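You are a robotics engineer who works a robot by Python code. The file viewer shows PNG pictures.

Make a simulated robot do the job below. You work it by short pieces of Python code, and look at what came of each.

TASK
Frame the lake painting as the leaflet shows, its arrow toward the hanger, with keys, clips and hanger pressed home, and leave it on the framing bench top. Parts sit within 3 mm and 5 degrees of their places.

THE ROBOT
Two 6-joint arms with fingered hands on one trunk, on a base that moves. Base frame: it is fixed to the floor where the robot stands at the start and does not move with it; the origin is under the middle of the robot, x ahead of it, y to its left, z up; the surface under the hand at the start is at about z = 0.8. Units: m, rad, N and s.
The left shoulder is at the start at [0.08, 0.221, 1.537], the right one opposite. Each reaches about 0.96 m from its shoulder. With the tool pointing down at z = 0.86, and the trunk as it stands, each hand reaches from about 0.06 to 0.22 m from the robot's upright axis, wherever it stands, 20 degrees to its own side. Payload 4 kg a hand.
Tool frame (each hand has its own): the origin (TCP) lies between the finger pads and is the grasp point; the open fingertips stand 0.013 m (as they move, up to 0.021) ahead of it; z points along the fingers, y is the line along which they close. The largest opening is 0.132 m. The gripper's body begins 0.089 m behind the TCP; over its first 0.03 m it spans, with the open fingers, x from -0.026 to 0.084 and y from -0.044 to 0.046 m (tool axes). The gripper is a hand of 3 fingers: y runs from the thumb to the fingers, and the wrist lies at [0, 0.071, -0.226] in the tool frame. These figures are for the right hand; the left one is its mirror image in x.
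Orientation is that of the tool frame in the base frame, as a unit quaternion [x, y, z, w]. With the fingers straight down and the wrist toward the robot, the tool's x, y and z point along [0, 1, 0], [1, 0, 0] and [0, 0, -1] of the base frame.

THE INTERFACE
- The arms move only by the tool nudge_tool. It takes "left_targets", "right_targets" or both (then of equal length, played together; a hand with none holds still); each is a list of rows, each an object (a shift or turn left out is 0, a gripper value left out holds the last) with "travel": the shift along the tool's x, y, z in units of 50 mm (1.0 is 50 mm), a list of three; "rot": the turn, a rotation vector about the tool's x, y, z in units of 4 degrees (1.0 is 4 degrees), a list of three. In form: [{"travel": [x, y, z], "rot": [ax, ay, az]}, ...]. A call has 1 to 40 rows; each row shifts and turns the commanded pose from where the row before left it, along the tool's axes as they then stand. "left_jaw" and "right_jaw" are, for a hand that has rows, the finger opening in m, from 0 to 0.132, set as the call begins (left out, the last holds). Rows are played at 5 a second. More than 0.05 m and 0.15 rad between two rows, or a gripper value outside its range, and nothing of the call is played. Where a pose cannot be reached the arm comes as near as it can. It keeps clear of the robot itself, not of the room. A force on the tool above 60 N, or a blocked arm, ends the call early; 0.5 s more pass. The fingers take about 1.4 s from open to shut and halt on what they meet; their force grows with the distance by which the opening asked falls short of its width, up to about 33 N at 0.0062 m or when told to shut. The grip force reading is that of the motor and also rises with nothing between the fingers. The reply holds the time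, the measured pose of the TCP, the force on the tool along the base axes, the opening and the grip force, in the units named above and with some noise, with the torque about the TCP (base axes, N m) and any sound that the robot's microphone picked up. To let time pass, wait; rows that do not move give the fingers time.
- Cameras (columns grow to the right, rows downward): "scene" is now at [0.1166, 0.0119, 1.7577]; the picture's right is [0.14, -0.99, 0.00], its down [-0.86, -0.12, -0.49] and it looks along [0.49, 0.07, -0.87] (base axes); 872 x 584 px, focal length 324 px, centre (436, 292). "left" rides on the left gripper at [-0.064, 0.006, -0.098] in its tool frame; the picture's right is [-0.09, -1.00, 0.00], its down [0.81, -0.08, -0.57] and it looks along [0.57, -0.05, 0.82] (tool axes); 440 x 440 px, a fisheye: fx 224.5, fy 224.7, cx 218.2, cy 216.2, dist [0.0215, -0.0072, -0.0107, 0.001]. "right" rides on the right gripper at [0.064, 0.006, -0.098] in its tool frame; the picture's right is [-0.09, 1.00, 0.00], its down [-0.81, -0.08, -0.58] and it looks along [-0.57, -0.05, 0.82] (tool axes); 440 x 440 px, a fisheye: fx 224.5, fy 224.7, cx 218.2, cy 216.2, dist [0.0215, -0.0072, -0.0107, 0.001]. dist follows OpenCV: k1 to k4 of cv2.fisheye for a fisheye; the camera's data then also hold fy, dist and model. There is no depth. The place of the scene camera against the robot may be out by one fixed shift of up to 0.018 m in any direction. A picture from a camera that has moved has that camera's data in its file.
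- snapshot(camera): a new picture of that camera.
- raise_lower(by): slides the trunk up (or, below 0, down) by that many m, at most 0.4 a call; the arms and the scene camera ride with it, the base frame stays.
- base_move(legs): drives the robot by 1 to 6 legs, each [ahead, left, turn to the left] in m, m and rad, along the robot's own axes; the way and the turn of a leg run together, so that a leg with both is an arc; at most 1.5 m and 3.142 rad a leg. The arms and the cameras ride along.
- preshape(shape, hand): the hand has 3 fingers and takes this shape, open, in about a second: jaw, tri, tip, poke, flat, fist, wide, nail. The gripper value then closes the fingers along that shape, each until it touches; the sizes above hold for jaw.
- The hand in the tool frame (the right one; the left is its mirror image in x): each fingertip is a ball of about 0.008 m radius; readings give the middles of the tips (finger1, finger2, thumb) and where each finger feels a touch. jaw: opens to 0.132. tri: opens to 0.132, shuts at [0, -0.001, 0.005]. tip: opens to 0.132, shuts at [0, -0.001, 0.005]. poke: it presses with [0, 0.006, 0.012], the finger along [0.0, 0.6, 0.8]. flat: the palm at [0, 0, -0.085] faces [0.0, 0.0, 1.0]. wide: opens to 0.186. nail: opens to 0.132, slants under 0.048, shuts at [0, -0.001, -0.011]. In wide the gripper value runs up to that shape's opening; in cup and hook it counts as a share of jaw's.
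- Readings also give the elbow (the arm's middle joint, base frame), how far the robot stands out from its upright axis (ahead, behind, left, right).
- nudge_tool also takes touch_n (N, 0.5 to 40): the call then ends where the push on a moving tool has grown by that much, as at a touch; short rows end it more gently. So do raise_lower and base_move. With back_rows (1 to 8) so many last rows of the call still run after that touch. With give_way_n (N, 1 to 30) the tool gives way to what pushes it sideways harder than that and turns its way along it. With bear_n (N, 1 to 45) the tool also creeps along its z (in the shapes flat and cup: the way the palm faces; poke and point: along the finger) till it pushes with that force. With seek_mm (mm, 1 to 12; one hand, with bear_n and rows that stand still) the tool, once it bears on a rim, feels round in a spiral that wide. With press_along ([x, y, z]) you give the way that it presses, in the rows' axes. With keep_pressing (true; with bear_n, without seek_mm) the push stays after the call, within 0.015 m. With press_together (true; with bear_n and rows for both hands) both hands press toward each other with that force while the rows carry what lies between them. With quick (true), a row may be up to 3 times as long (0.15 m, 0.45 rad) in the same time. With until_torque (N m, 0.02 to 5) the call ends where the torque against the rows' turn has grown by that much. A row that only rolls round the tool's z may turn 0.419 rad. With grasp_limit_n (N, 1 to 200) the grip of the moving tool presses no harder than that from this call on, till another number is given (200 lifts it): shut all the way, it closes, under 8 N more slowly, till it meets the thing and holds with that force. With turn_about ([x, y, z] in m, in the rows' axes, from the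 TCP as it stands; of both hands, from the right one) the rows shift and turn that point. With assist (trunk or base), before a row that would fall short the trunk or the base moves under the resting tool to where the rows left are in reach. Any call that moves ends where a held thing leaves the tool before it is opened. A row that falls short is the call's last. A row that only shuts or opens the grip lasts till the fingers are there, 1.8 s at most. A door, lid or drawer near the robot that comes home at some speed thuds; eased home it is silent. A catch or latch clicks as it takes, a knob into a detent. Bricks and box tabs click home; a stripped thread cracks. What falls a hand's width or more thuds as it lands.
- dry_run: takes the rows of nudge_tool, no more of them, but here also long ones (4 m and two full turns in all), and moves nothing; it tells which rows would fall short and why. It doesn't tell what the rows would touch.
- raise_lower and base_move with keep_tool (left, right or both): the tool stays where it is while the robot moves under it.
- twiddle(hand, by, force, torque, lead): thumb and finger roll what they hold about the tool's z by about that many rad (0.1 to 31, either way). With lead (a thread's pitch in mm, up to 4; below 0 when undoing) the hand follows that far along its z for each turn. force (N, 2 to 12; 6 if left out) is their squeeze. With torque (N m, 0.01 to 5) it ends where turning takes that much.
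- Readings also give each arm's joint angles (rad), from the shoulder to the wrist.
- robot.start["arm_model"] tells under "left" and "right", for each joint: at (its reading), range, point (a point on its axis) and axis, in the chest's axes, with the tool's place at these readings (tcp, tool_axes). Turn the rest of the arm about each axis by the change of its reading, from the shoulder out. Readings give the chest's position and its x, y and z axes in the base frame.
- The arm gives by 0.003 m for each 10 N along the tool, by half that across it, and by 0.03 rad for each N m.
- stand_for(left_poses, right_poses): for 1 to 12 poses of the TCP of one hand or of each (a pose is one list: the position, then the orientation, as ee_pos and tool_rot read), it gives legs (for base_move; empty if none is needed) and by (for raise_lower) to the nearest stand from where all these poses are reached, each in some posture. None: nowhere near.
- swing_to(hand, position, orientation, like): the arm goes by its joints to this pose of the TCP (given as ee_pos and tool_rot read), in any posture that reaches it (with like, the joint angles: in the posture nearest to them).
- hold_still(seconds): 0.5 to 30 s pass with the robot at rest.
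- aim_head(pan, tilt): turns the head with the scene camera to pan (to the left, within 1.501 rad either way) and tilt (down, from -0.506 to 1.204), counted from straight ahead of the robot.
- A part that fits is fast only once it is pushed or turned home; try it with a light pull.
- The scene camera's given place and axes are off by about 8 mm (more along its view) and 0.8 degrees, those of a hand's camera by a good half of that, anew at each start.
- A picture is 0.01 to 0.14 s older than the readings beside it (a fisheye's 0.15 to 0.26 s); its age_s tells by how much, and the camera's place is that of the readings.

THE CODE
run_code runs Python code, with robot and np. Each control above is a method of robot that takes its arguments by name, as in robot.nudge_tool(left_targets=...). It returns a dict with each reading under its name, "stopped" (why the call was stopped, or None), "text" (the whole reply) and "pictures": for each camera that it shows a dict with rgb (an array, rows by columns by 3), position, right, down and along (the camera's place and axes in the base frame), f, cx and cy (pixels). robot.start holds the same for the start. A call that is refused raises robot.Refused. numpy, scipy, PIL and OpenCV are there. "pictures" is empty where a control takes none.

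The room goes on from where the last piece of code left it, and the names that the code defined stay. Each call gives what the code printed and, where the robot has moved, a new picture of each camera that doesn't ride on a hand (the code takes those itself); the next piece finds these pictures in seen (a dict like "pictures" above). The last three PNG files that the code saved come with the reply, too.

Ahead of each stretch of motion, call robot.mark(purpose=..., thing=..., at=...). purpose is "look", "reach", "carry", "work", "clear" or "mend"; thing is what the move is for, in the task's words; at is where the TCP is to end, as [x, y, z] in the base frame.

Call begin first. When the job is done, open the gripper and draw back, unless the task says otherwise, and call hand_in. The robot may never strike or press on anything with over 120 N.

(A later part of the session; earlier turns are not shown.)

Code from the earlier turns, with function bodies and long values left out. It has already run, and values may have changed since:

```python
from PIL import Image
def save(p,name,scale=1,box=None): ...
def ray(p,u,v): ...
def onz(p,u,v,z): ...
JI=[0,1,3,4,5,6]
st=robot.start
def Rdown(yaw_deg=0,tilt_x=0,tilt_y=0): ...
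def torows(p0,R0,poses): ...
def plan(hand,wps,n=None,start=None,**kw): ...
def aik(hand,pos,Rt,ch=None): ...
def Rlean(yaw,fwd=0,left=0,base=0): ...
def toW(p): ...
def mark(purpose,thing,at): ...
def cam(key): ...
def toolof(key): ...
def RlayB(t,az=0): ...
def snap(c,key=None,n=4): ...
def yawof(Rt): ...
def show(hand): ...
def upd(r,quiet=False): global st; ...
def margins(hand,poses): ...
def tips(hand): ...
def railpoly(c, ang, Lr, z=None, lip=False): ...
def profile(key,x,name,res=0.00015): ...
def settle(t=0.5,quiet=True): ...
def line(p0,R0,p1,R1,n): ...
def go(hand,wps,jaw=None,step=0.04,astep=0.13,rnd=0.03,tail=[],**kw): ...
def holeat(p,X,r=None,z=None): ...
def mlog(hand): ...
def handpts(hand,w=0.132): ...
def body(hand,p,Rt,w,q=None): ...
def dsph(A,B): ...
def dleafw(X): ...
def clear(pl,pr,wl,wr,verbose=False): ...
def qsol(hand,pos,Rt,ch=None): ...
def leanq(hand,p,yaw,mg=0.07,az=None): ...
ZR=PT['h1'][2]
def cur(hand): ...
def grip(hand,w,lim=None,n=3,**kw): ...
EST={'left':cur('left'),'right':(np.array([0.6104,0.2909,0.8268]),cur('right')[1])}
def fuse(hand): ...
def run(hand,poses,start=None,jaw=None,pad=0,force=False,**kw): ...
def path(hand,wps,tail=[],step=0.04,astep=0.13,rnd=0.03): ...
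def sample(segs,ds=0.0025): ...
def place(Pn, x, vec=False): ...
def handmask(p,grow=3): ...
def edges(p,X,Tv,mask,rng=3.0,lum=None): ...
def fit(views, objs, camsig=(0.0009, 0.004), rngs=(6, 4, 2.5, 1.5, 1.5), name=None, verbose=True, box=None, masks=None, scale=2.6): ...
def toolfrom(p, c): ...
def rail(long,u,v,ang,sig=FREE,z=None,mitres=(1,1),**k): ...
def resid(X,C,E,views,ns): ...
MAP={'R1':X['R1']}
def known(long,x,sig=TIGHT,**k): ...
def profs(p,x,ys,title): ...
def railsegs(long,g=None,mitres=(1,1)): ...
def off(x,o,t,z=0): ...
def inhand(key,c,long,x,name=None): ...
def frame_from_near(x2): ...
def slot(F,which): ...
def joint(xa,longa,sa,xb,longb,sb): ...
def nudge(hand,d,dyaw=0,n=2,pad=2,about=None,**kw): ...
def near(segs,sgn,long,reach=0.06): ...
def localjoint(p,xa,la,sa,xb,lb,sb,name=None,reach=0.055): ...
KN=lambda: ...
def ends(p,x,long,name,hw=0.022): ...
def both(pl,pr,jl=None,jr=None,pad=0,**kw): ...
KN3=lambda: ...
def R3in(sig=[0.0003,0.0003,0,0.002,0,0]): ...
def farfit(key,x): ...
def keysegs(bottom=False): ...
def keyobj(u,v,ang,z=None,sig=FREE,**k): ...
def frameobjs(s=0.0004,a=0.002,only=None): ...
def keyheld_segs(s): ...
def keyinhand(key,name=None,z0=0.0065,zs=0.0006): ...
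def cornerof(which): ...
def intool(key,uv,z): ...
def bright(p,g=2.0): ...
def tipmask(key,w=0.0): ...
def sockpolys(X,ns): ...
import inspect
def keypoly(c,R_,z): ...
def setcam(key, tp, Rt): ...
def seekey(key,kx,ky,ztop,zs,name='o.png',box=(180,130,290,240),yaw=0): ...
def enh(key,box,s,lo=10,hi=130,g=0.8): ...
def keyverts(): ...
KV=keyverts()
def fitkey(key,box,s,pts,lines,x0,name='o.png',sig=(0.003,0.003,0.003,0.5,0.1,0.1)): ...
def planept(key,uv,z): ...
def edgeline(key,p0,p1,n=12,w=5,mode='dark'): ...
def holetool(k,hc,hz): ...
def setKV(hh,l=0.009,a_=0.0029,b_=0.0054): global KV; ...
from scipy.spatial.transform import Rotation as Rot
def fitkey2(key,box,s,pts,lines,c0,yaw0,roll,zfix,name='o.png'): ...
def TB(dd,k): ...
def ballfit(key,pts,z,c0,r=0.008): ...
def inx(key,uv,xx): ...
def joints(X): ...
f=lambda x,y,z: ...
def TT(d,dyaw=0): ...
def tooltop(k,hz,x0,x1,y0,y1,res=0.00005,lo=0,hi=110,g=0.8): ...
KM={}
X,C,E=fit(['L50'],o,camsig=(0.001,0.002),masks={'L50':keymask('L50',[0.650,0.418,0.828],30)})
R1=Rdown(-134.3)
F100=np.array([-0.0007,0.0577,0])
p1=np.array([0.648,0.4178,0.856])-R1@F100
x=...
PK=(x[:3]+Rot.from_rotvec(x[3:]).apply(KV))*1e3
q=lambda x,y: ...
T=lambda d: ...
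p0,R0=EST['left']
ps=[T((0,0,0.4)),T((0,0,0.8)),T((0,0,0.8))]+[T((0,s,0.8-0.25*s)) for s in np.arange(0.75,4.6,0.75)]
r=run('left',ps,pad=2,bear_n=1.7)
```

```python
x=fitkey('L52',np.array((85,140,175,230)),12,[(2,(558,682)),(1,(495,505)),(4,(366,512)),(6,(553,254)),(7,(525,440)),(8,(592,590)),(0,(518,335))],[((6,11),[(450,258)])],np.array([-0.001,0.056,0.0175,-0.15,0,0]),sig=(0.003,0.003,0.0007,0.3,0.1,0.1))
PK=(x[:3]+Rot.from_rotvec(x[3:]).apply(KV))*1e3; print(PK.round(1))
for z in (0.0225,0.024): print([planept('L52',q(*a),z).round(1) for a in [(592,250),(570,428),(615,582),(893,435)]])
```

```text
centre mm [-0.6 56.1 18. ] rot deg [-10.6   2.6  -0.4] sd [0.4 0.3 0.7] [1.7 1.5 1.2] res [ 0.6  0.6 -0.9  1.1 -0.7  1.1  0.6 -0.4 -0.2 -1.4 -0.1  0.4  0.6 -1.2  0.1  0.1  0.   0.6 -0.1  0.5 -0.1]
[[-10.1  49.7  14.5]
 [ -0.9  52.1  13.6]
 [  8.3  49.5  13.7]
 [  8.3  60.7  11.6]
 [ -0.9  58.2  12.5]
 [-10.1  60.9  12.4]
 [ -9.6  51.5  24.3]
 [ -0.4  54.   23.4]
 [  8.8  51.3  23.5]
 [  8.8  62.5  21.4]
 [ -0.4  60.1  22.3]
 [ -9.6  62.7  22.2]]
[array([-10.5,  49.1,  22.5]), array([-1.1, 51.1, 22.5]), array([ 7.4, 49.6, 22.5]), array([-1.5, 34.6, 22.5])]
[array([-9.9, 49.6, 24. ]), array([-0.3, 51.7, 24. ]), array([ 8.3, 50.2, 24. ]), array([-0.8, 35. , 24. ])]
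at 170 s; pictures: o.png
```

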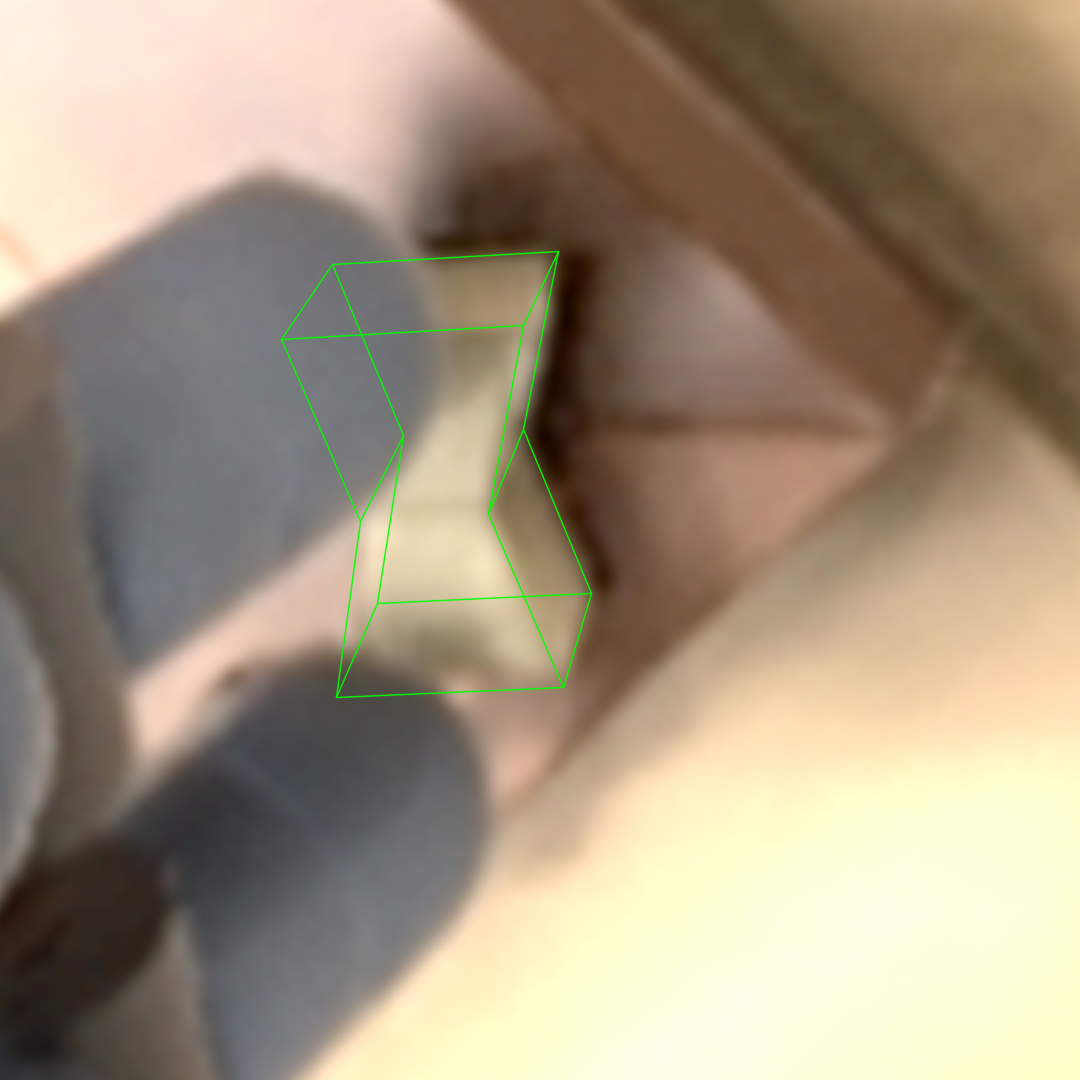

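```python
p0,R0=EST['left']; T=lambda d:(p0+R0@(np.array(d)*1e-3),R0)
ps=[T((-0.8,0.1,0)),T((-0.8,0.2,0)),T((0.6,0.3,0)),T((0.6,0.4,0)),T((-0.8,0.5,0)),T((-0.8,0.6,0)),T((-0.1,0.7,0))]
r=run('left',ps,pad=3,bear_n=3)
p=snap('left','L53',10)
Image.fromarray(enh('L53',(85,140,175,230),12,0,150)).save('o.png'); print(st['left_mean force'])
```

```text
t 172.1 stopped None rows 10 margin 0.604
  | left_touch: [[-0.0097, 0.0592, 0.0118], [0.0088, 0.0582, 0.0119], -]
left pos [0.6838 0.4563 0.8469] yaw -134.30 z [ 0.0018 -0.0009 -1.    ] F [0.5 0.6 2.3] T [-0.07  0.13 -0.03] w 0.0983 g 0.1 q [-0.04  0.1   1.4  -0.57 -1.07 -2.13]
   fused [0.6835 0.4561 0.8469] err mm [-0.4 -0.4 -1.1] deg [-0.04  0.09  0.02]
[-0.25, -0.26, 2.61]
at 172 s; pictures: scene, o.png
```

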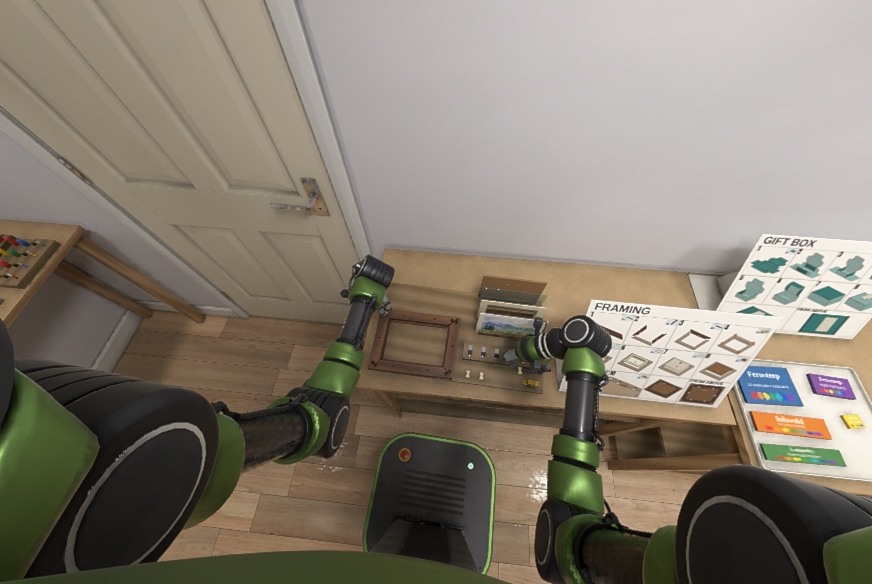

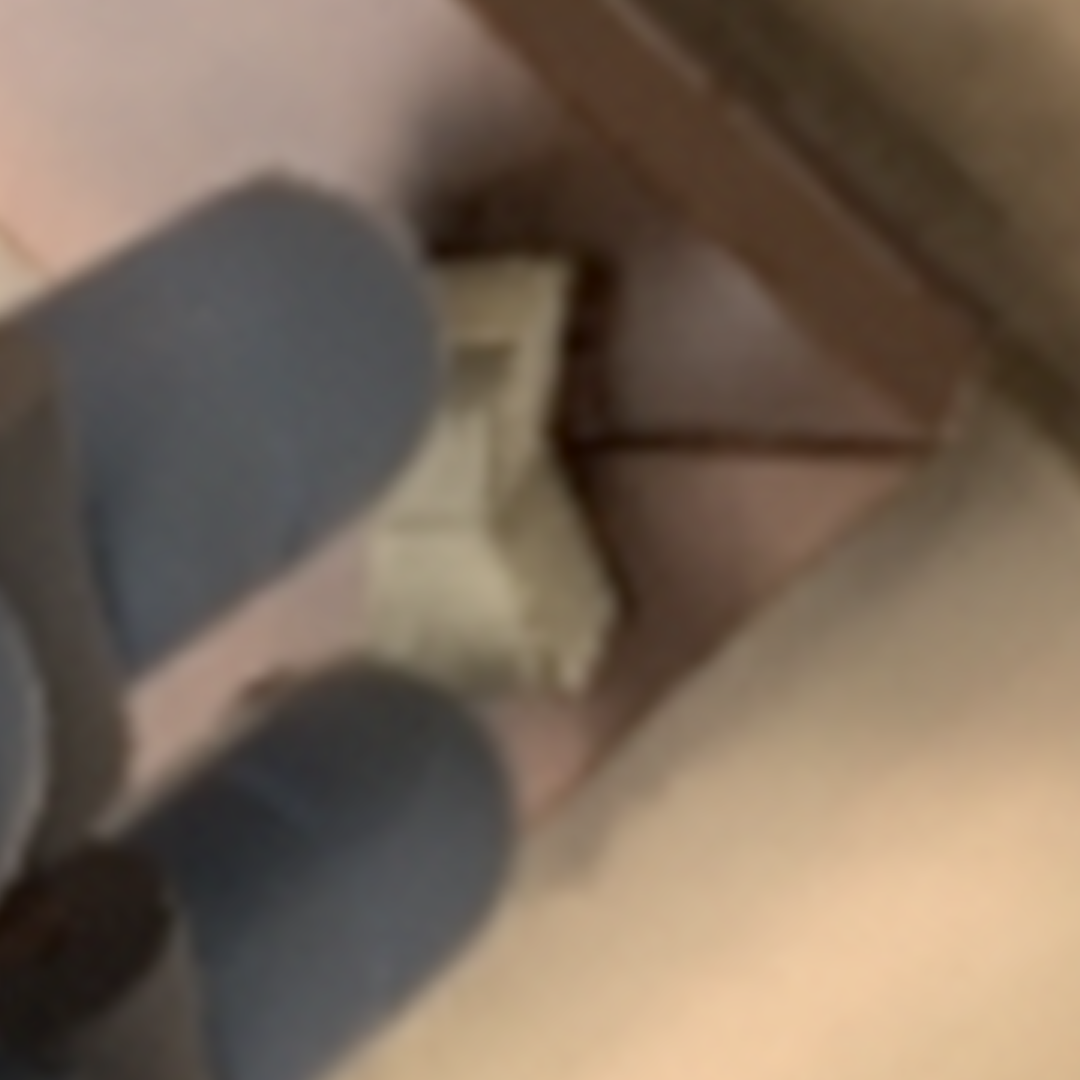

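```python
p=snap('left','L53',30)
x=fitkey('L53',np.array((85,140,175,230)),12,[(2,(578,695)),(1,(495,522)),(4,(372,528)),(6,(573,260)),(7,(548,440)),(8,(618,605)),(0,(515,345))],[((6,11),[(450,266)])],np.array([-0.001,0.056,0.017,-0.1,0,0]),sig=(0.003,0.003,0.0007,0.3,0.1,0.1),name='o2.png')
PK=(x[:3]+Rot.from_rotvec(x[3:]).apply(KV))*1e3; print(PK.round(1))
Image.fromarray(tooltop('L53',0.0232,-0.02,0.02,0.028,0.075,res=0.00004,lo=10,hi=120)).save('o.png')
```

```text
centre mm [-0.5 55.  17.2] rot deg [-5.3  1.6 -2.5] sd [0.4 0.3 0.7] [1.8 1.5 1.2] res [-0.3  0.6 -0.2  0.6 -0.4  0.6  0.1 -0.1 -0.2 -0.4  0.3 -0.4  0.5 -0.8 -0.   0.2 -0.3  0.3  0.   0.3 -0.4]
[[-10.1  49.3  13. ]
 [ -0.8  51.5  12.5]
 [  8.3  48.5  12.6]
 [  8.8  59.8  11.5]
 [ -0.5  57.6  12. ]
 [ -9.6  60.6  12. ]
 [ -9.8  50.2  23. ]
 [ -0.5  52.4  22.5]
 [  8.6  49.4  22.5]
 [  9.1  60.7  21.4]
 [ -0.2  58.6  21.9]
 [ -9.3  61.6  21.9]]
at 172 s; pictures: o2.png, o.png
```

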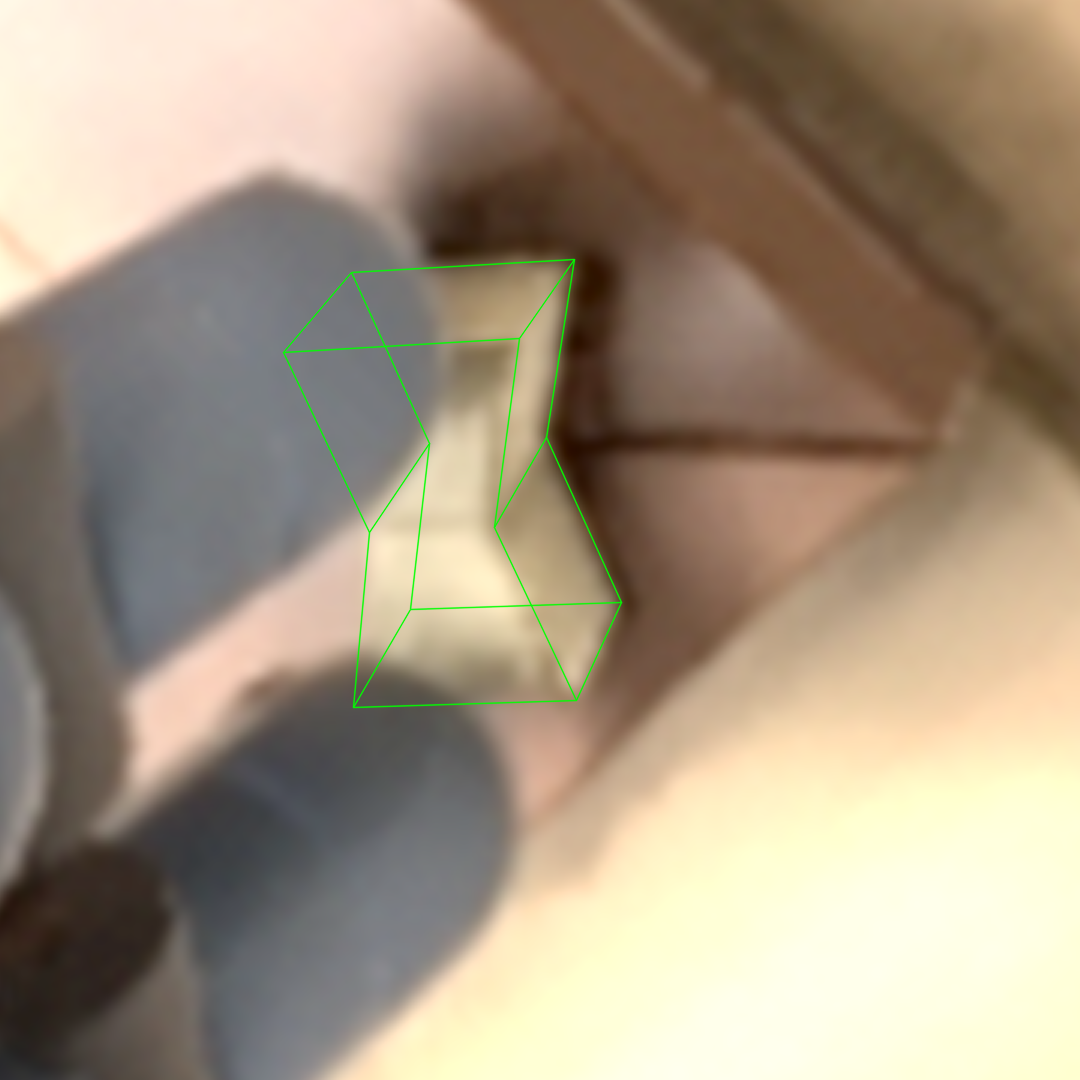

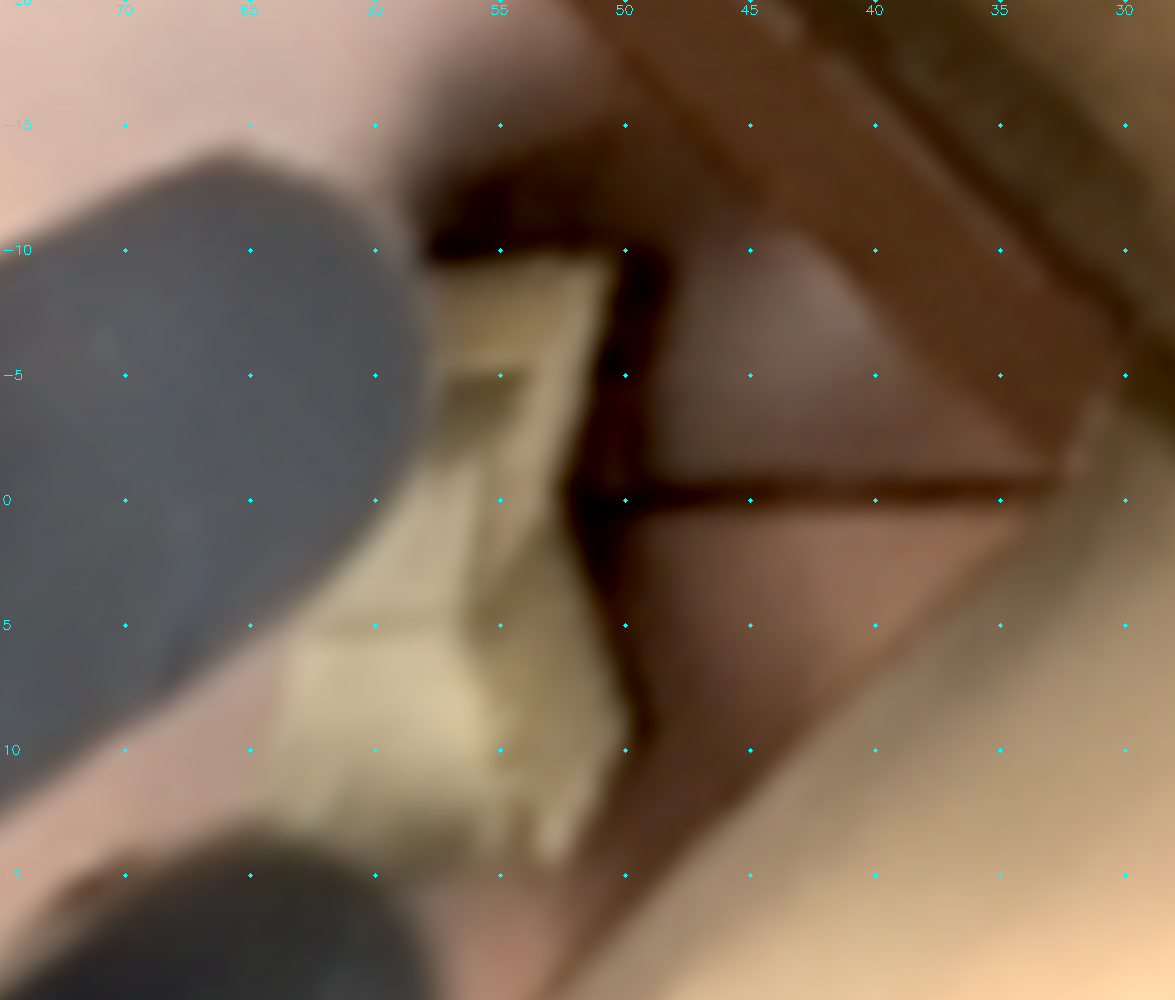

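```python
p0,R0=EST['left']; piv=np.array([-0.001,0.0585,0.023]); c=p0+R0@piv
def RP(a,d=(0,0,0)):
    Rr=R0@Rot.from_euler('y',-a,degrees=True).as_matrix(); return (c+R0@(np.array(d)*1e-3)-Rr@piv,Rr)
ps=[RP(a,(0,0,-0.03*a)) for a in (2,4,6,8,10,12)]
print(margins('left',ps))
r=run('left',ps,pad=3,bear_n=1.7)
p=snap('left','L54',12)
Image.fromarray(enh('L54',(85,140,175,230),12,0,150)).save('o.png'); print(st['left_mean force'])
```

```text
(0.443, 0.04)
t 174.4 stopped None rows 9 margin 0.443
  | left_touch: [[-0.0093, 0.0587, 0.0118], [0.0075, 0.0575, 0.012], -]
left pos [0.6861 0.4522 0.8463] yaw -134.39 z [-0.1451  0.1441 -0.9789] F [-0.9  0.1  1.1] T [-0.02  0.02  0.02] w 0.0972 g 0.1 q [-0.12  0.22  1.24 -0.7  -1.21 -2.13]
   fused [0.687  0.4523 0.8467] err mm [ 0.1 -0.5  0.2] deg [-0.06 -0.2  -0.06]
[-0.17, -0.14, 0.63]
at 175 s; pictures: scene, o.png
```

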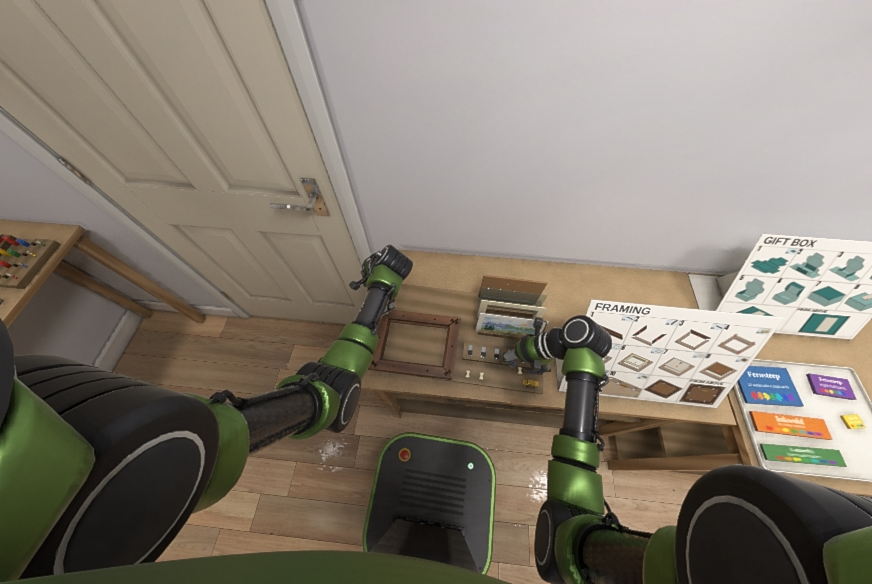

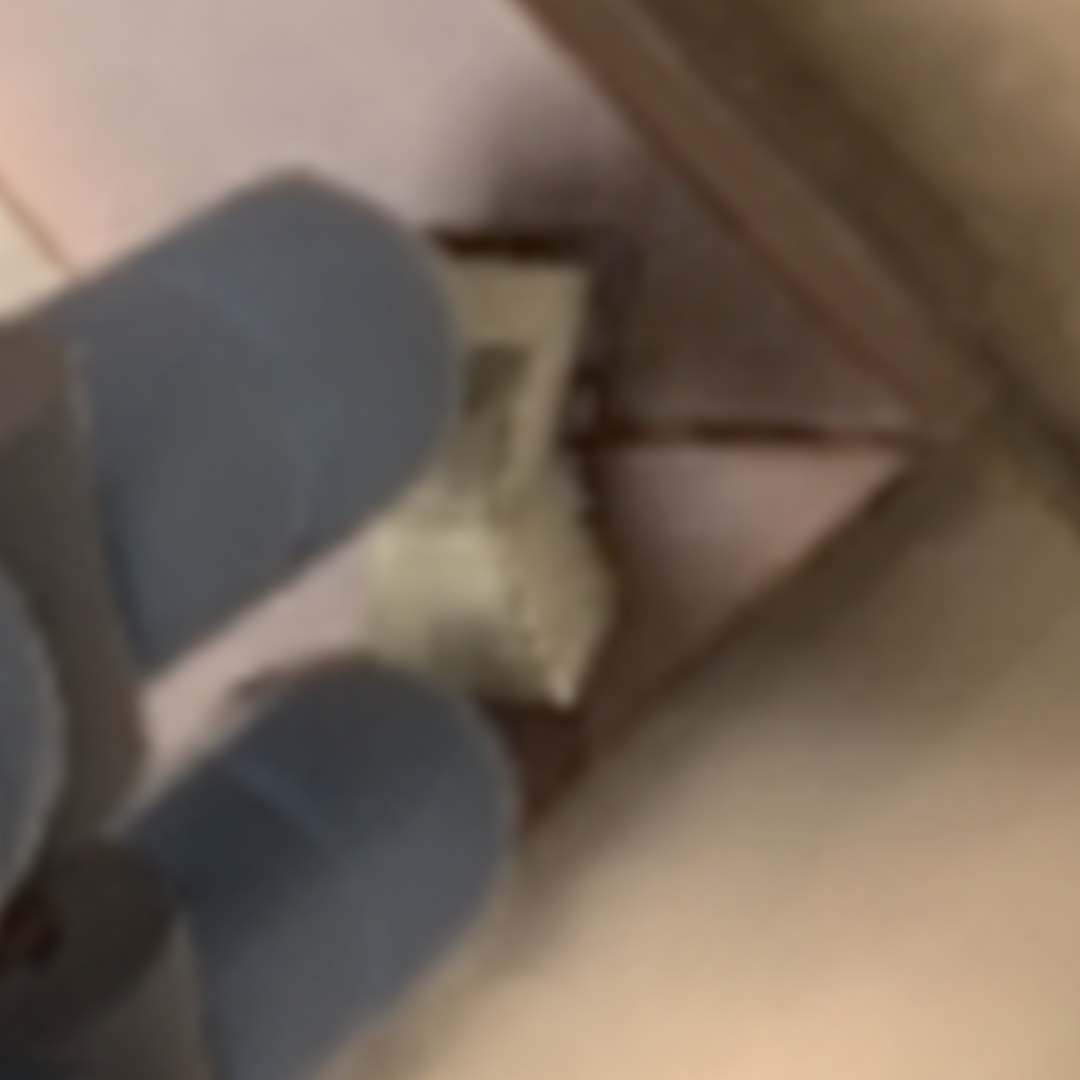

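```python
p=snap('left','L54',30)
x=fitkey('L54',np.array((85,140,175,230)),12,[(2,(572,708)),(1,(497,528)),(4,(375,530)),(6,(591,268)),(7,(552,448)),(0,(530,345))],[((6,11),[(460,262)]),((8,2),[(608,610)]),((7,8),[(595,555)])],np.array([-0.001,0.056,0.017,-0.1,0,0]),sig=(0.003,0.003,0.0007,0.3,0.15,0.1),name='o2.png')
tp,Rt=toolof('L54'); PW=tp+(x[:3]+Rot.from_rotvec(x[3:]).apply(KV))@Rt.T
Rs=Rdown(-134.3); pp=cam('L54')
tipW=onz(pp,*q(935,440),ZR) if False else None
def onplane(k,uv,z):
    pp=cam(k); d=ray(pp,*uv); return pp['position']+d*(z-pp['position'][2])/d[2]
zr=PW[6:,2].mean()-0.0012; print(zr)
tipW=onplane('L54',q(930,440),zr); sc=tipW+Rs@np.array([0,0.021,0])
print(((PW-sc)@Rs*1e3).round(1))
for n,a in dict(nR=(640,250),nmid=(480,232),w3=(600,420),w4=(600,455),fR=(625,590),tip3=(930,425),tip4=(912,458)).items(): print(n,((onplane('L54',q(*a),zr)-sc)@Rs*1e3).round(1))
Image.fromarray(enh('L54',(115,150,170,205),19,10,110)).save('o.png')
```

```text
centre mm [-0.6 54.8 17.1] rot deg [-5.1  2.1  0.7] sd [0.4 0.3 0.7] [1.7 1.7 1.2] res [-0.4 -0.1  0.   0.4 -0.5 -0.1 -0.3 -0.3 -0.2 -0.8  0.6 -0.  -0.5 -0.8  0.1  0.1 -0.4  0.1  0.   0.2  0.1]
0.8243084279130839
[[ -6.6  -5.4 -12.1]
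 [  2.5  -2.8 -10.7]
 [ 11.5  -5.3  -9. ]
 [ 11.6   6.1 -10. ]
 [  2.5   3.4 -11.3]
 [ -6.5   5.9 -13.1]
 [ -8.3  -4.5  -2.2]
 [  0.8  -1.9  -0.9]
 [  9.8  -4.4   0.8]
 [  9.9   7.   -0.2]
 [  0.8   4.3  -1.5]
 [ -8.2   6.8  -3.2]]
nR [-8.7 -6.4  0. ]
nmid [-9.4  2.   0. ]
w3 [-0.2 -4.2  0. ]
w4 [ 1.6 -4.1  0. ]
fR [ 8.5 -5.2  0. ]
tip3 [ -0.7 -21.    0. ]
tip4 [  0.9 -20.1   0. ]
at 175 s; pictures: o2.png, o.png
```

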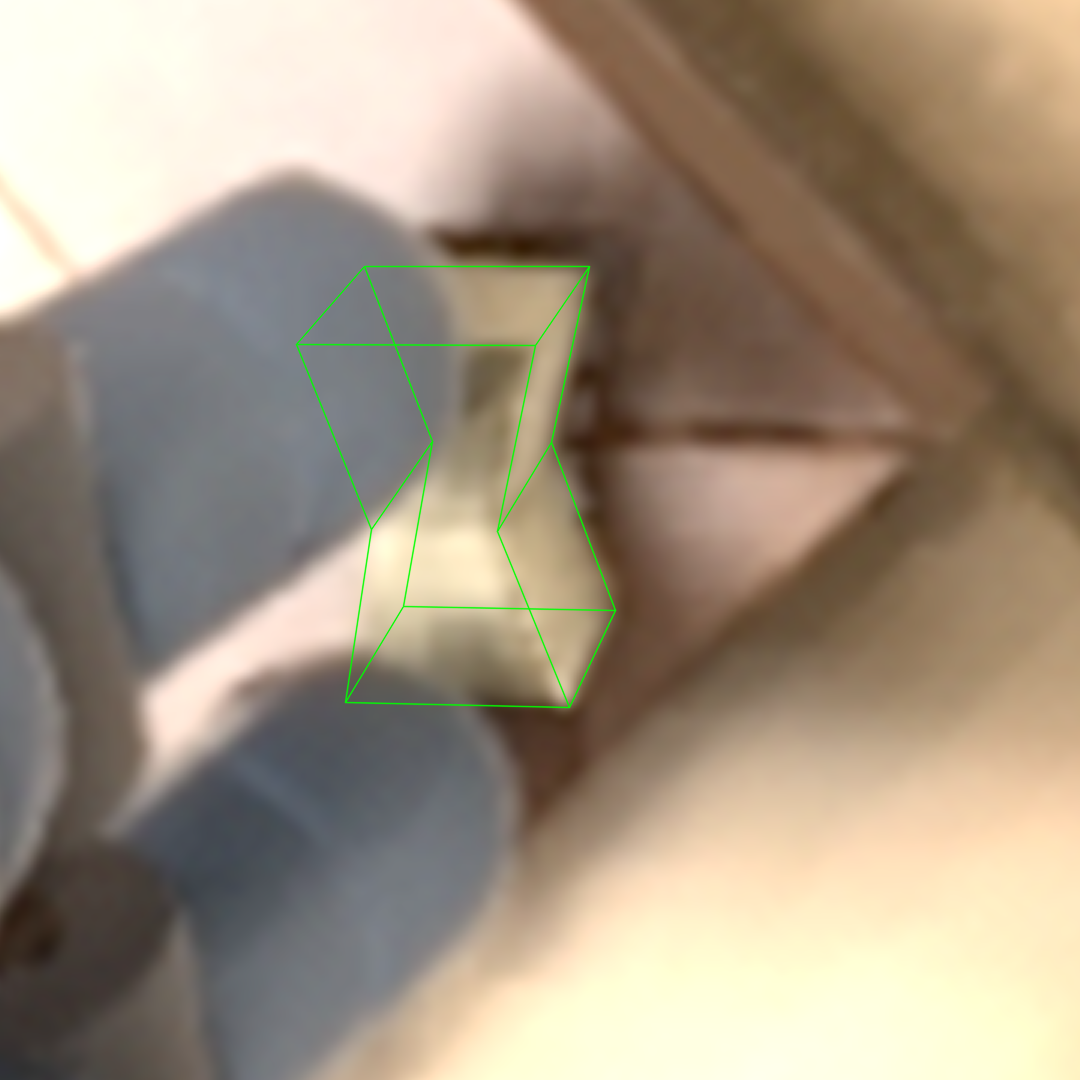

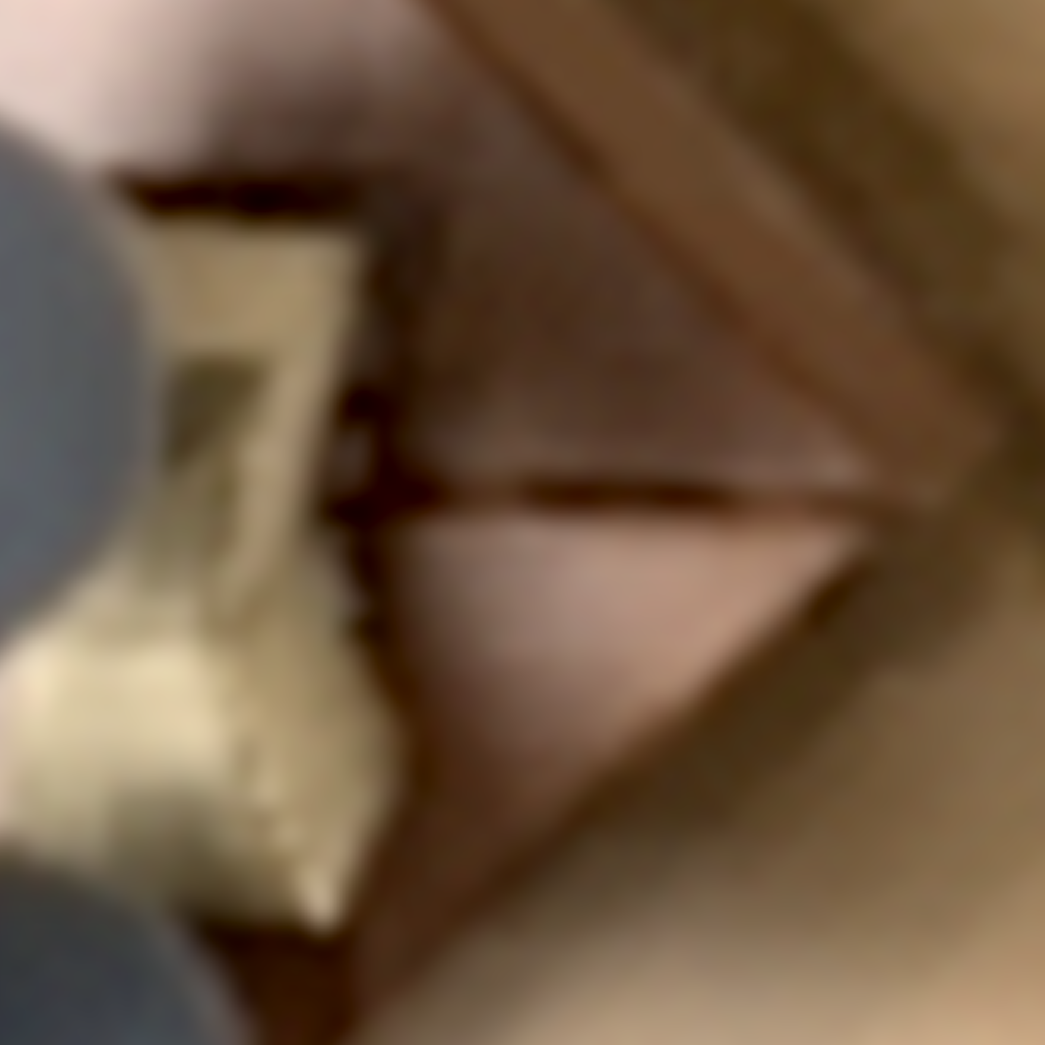

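```python
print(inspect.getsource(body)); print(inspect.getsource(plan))
for yaw in (0.7,-179.3):
  for v in (0.24,0.26,0.28):
    for fw in (0,5,10,15):
        Rg=Rlean(yaw,fwd=fw); pg=np.array([0.6505,v,0.8265]); o=aik('right',pg,Rg)
        m,qq=max([x for x in o if x[1][5]<0],key=lambda x:x[0])
        print(yaw,v,fw,round(m,3),qq[JI].round(2),end=' '); clear([EST['left']],[(pg,Rg)],0.1,0.042)
print(KM['right']['rg'])
```

```text
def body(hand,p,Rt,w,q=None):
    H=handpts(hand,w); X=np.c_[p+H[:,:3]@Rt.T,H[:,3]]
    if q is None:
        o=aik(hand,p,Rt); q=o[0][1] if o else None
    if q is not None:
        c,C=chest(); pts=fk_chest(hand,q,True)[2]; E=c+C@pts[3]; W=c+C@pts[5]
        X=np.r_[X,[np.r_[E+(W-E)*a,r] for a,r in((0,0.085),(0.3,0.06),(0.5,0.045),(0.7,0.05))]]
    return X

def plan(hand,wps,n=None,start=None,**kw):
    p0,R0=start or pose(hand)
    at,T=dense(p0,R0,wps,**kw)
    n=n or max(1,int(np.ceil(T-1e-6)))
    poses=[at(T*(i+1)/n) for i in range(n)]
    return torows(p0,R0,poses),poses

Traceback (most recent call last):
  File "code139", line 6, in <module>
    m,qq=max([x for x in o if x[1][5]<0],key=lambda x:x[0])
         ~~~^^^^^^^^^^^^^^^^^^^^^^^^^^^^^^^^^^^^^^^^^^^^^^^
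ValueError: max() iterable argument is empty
at 175 s; pictures: none, as the robot has not moved
```

```python
print(KM['right']['rg'])
for yaw in (0.7,-179.3,-45,-90):
  for v in (0.25,):
    for fw in (0,10,20):
        Rg=Rlean(yaw,fwd=fw); pg=np.array([0.6505,v,0.8265]); o=aik('right',pg,Rg)
        print(yaw,v,fw,[(round(m,3),qq[JI].round(2).tolist()) for m,qq in o])
        if o: clear([EST['left']],[(pg,Rg)],0.1,0.042)
```

```text
[[-1.8675  1.8675]
 [-1.1519  2.1642]
 [ 0.      0.    ]
 [ 0.0349  2.5656]
 [-2.8623  2.8623]
 [-2.0071  2.0071]
 [-3.002   3.002 ]]
0.7 0.25 0 []
0.7 0.25 10 [(np.float64(-0.028), [-0.53, 0.53, 0.73, -2.89, 1.73, -2.64]), (np.float64(0.122), [-0.53, 0.53, 0.73, 0.25, -1.73, 0.5])]
clear: arms -0.031 sheetsL 0.186 sheetsR 0.064 leaflet 0.238 lowL 0.831 lowR 0.809
0.7 0.25 20 [(np.float64(-0.1), [-0.57, 0.39, 0.98, -2.96, 1.67, -2.59]), (np.float64(0.262), [-0.57, 0.39, 0.98, 0.18, -1.67, 0.55])]
clear: arms -0.028 sheetsL 0.186 sheetsR 0.064 leaflet 0.247 lowL 0.831 lowR 0.804
-179.3 0.25 0 [(np.float64(0.23), [-0.64, 0.23, 1.18, 2.63, 0.88, 0.85]), (np.float64(0.411), [-0.64, 0.23, 1.18, -0.51, -0.88, -2.29])]
clear: arms 0.001 sheetsL 0.186 sheetsR 0.019 leaflet 0.262 lowL 0.831 lowR 0.814
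-179.3 0.25 10 [(np.float64(0.458), [-0.69, 0.15, 1.23, 2.4, 0.79, 1.05]), (np.float64(0.458), [-0.69, 0.15, 1.23, -0.74, -0.79, -2.09])]
clear: arms 0.020 sheetsL 0.186 sheetsR 0.019 leaflet 0.263 lowL 0.831 lowR 0.809
-179.3 0.25 20 [(np.float64(0.46), [-0.75, 0.09, 1.23, 2.09, 0.73, 1.33]), (np.float64(0.46), [-0.75, 0.09, 1.23, -1.05, -0.73, -1.81])]
clear: arms 0.040 sheetsL 0.186 sheetsR 0.020 leaflet 0.261 lowL 0.831 lowR 0.804
-45 0.25 0 [(np.float64(0.116), [-0.43, 0.52, 0.72, -2.5, 1.54, -2.05]), (np.float64(0.116), [-0.43, 0.52, 0.72, 0.65, -1.54, 1.09])]
clear: arms 0.023 sheetsL 0.186 sheetsR 0.051 leaflet 0.207 lowL 0.831 lowR 0.814
-45 0.25 10 [(np.float64(0.27), [-0.46, 0.37, 0.99, -2.56, 1.48, -2.03]), (np.float64(0.27), [-0.46, 0.37, 0.99, 0.58, -1.48, 1.11])]
clear: arms 0.020 sheetsL 0.186 sheetsR 0.051 leaflet 0.215 lowL 0.831 lowR 0.810
-45 0.25 20 [(np.float64(0.232), [-0.5, 0.25, 1.16, -2.63, 1.36, -2.04]), (np.float64(0.395), [-0.5, 0.25, 1.16, 0.51, -1.36, 1.1])]
clear: arms 0.027 sheetsL 0.186 sheetsR 0.051 leaflet 0.222 lowL 0.831 lowR 0.807
-90 0.25 0 [(np.float64(0.318), [-0.43, 0.31, 1.06, -2.44, 1.14, -1.37]), (np.float64(0.318), [-0.43, 0.31, 1.06, 0.7, -1.14, 1.78])]
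clear: arms 0.042 sheetsL 0.186 sheetsR 0.043 leaflet 0.200 lowL 0.831 lowR 0.814
-90 0.25 10 [(np.float64(0.371), [-0.47, 0.2, 1.2, -2.49, 1.02, -1.41]), (np.float64(0.433), [-0.47, 0.2, 1.2, 0.65, -1.02, 1.73])]
clear: arms 0.050 sheetsL 0.186 sheetsR 0.040 leaflet 0.202 lowL 0.831 lowR 0.811
-90 0.25 20 [(np.float64(0.333), [-0.51, 0.11, 1.29, -2.53, 0.86, -1.47]), (np.float64(0.51), [-0.51, 0.11, 1.29, 0.61, -0.86, 1.67])]
clear: arms 0.062 sheetsL 0.186 sheetsR 0.040 leaflet 0.206 lowL 0.831 lowR 0.810
at 175 s; pictures: none, as the robot has not moved
```

```python
Rr=Rlean(-90,fwd=6,left=-4); THR=np.array([0,-0.0590,0.0044])
ball=np.array([0.6505,0.312,ZR+0.0075]); pc=ball-Rr@THR
print(pc,'finger balls',[(pc+Rr@np.array([sx*0.012,0.058,0.0055])).round(4) for sx in(-1,1)])
psR=path('right',[(np.array([0.545,0.17,0.895]),Rlean(-90,fwd=3,left=-2)),(pc+[-0.005,0,0.03],Rr)],tail=[(pc+[0,0,0.008],Rr,2)],step=0.04)
print(len(psR),margins('right',psR)); clear([EST['left']]*len(psR),psR,0.1,0.1,True)
print(robot.dry_run(right_targets=torows(*EST['right'],psR))['text'])
```

```text
[0.6496 0.2535 0.8398] finger balls [array([0.6378, 0.1952, 0.8371]), array([0.6617, 0.1952, 0.8396])]
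10 (0.382, 0.15)
[0.687 0.452 0.847] [0.53  0.046 0.887] [0.23  0.186 0.034 0.068 0.831 0.874]
[0.687 0.452 0.847] [0.534 0.083 0.889] [0.2   0.186 0.036 0.094 0.831 0.876]
[0.687 0.452 0.847] [0.539 0.119 0.892] [0.17  0.186 0.038 0.121 0.831 0.877]
[0.687 0.452 0.847] [0.545 0.155 0.894] [0.136 0.186 0.041 0.151 0.831 0.879]
[0.687 0.452 0.847] [0.562 0.184 0.891] [0.105 0.186 0.038 0.171 0.831 0.875]
[0.687 0.452 0.847] [0.589 0.207 0.884] [0.075 0.186 0.011 0.185 0.831 0.868]
[0.687 0.452 0.847] [0.617 0.23  0.877] [0.046 0.186 0.011 0.202 0.831 0.86 ]
[0.687 0.452 0.847] [0.645 0.253 0.87 ] [0.017 0.186 0.035 0.223 0.831 0.853]
[0.687 0.452 0.847] [0.647 0.253 0.859] [0.02  0.186 0.035 0.222 0.831 0.842]
[0.687 0.452 0.847] [0.65  0.253 0.848] [0.024 0.186 0.035 0.221 0.831 0.831]
clear: arms 0.017 sheetsL 0.186 sheetsR 0.011 leaflet 0.068 lowL 0.831 lowR 0.831
every row is in reach
right fingertips at the last pose, as now bent (base frame): [[0.632, 0.304, 0.846], [0.608, 0.301, 0.844], [0.615, 0.353, 0.843]]
at 175 s; pictures: scene
```

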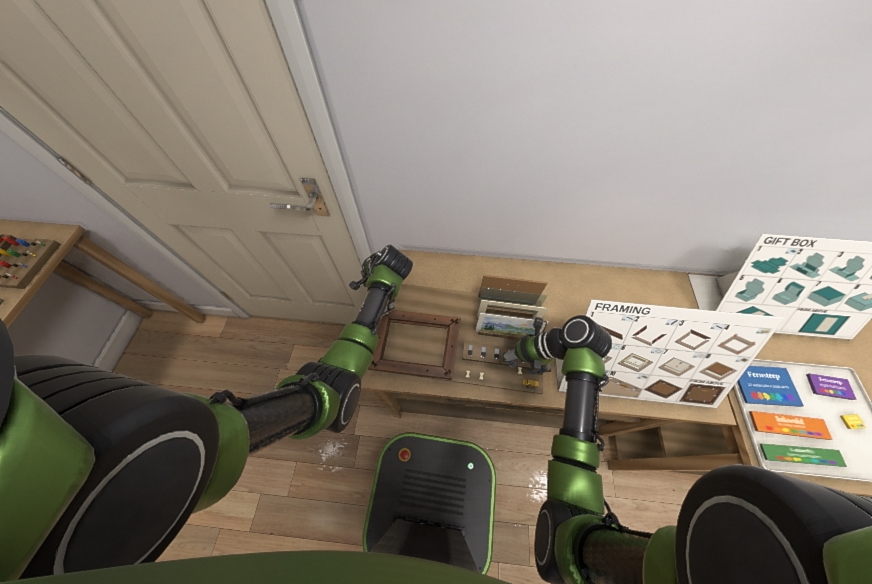

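```python
r=run('left',[EST['left']]*2,pad=0,bear_n=1.3,keep_pressing=True)
ball=np.array([0.6505,0.296,ZR+0.0075]); pc=ball-Rr@THR
psR=path('right',[(np.array([0.55,0.205,0.893]),Rlean(-90,fwd=3,left=-2)),(pc+[-0.005,0,0.025],Rr)],tail=[(pc+[0,0,0.007],Rr,2)],step=0.04)
clear([EST['left']]*len(psR),psR,0.1,0.1)
mark('mend','long rail',pc)
r=run('right',psR,jaw=0.10,pad=3); show('left')
p=snap('left','L55',12); p=snap('right','R23',10)
Image.fromarray(np.hstack([enh(k,(105,150,170,205),12,10,120) for k in('L54','L55')])).save('o.png')
X,C,E=fit(['R23'],frameobjs(0.0015,0.005),camsig=(0.001,0.002),name='f.png'); joints(X); print(toolfrom(C['R23'],'R')[0])
```

```text
t 175.1 stopped None rows 2 margin 0.449
  | left_touch: [[-0.0092, 0.0573, 0.0124], [0.0086, 0.0581, 0.012], -]
left pos [0.6863 0.4526 0.8462] yaw -134.14 z [-0.1454  0.1438 -0.9789] F [-0.3 -0.9  2. ] T [-0.08  0.06  0.09] w 0.1 g 0.0 q [-0.11  0.22  1.24 -0.7  -1.21 -2.13]
   fused [0.6871 0.4527 0.8467] err mm [ 0.1  0.4 -0. ] deg [-0.01 -0.02  0.13]
clear: arms 0.033 sheetsL 0.186 sheetsR 0.006 leaflet 0.069 lowL 0.831 lowR 0.830
t 177.8 stopped None rows 13 margin 0.384
right pos [0.6499 0.2384 0.8467] yaw -90.27 z [ 0.1058 -0.0721 -0.9918] F [-0.  -0.9 -1.1] T [ 0.01 -0.    0.01] w 0.1011 g 0.2 q [-0.47  0.22  1.27  0.56 -1.16  1.85]
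   fused [0.65   0.2383 0.8462] err mm [ 0.4  0.9 -0.6] deg [-0.15 -0.03  0.12]
left pos [0.6874 0.4528 0.8471] yaw -134.13 z [-0.1462  0.142  -0.979 ] F [ 0.2 -0.5  1.4] T [-0.07  0.05  0.  ] w 0.0991 g 0.0 q [-0.12  0.22  1.24 -0.7  -1.21 -2.13]
 cam R23 d mm [ 0.62  0.92 -0.02] deg [ 0.11  0.01 -0.08]
  R1 [0.5723 0.2042 0.8238] yaw -91.06  n 156 mad 0.27
  R2 [0.4929 0.3122 0.8238] yaw 180.81  n 155 mad 0.23
  R3 [0.5704 0.4175 0.8238] yaw 90.86  n 72 mad 0.14
  R4 [0.6493 0.3142 0.8238] yaw 1.06  n 181 mad 0.23
NL [0.4919 0.4158] d [-0.84 -0.63] gap -1.04 slide -0.17 ang 0.05
NR [0.4943 0.2074] d [-1.86 -1.81] gap 0.01 slide -2.59 ang -1.87
FR [0.6508 0.2069] d [-0.8   6.66] gap 4.24 slide 5.35 ang 2.13
FL [0.6479 0.418 ] d [-2.76  0.17] gap -2.11 slide 1.8 ang 0.21
[0.6506 0.2394 0.8457]
at 178 s; pictures: scene, o.png, f.png
```

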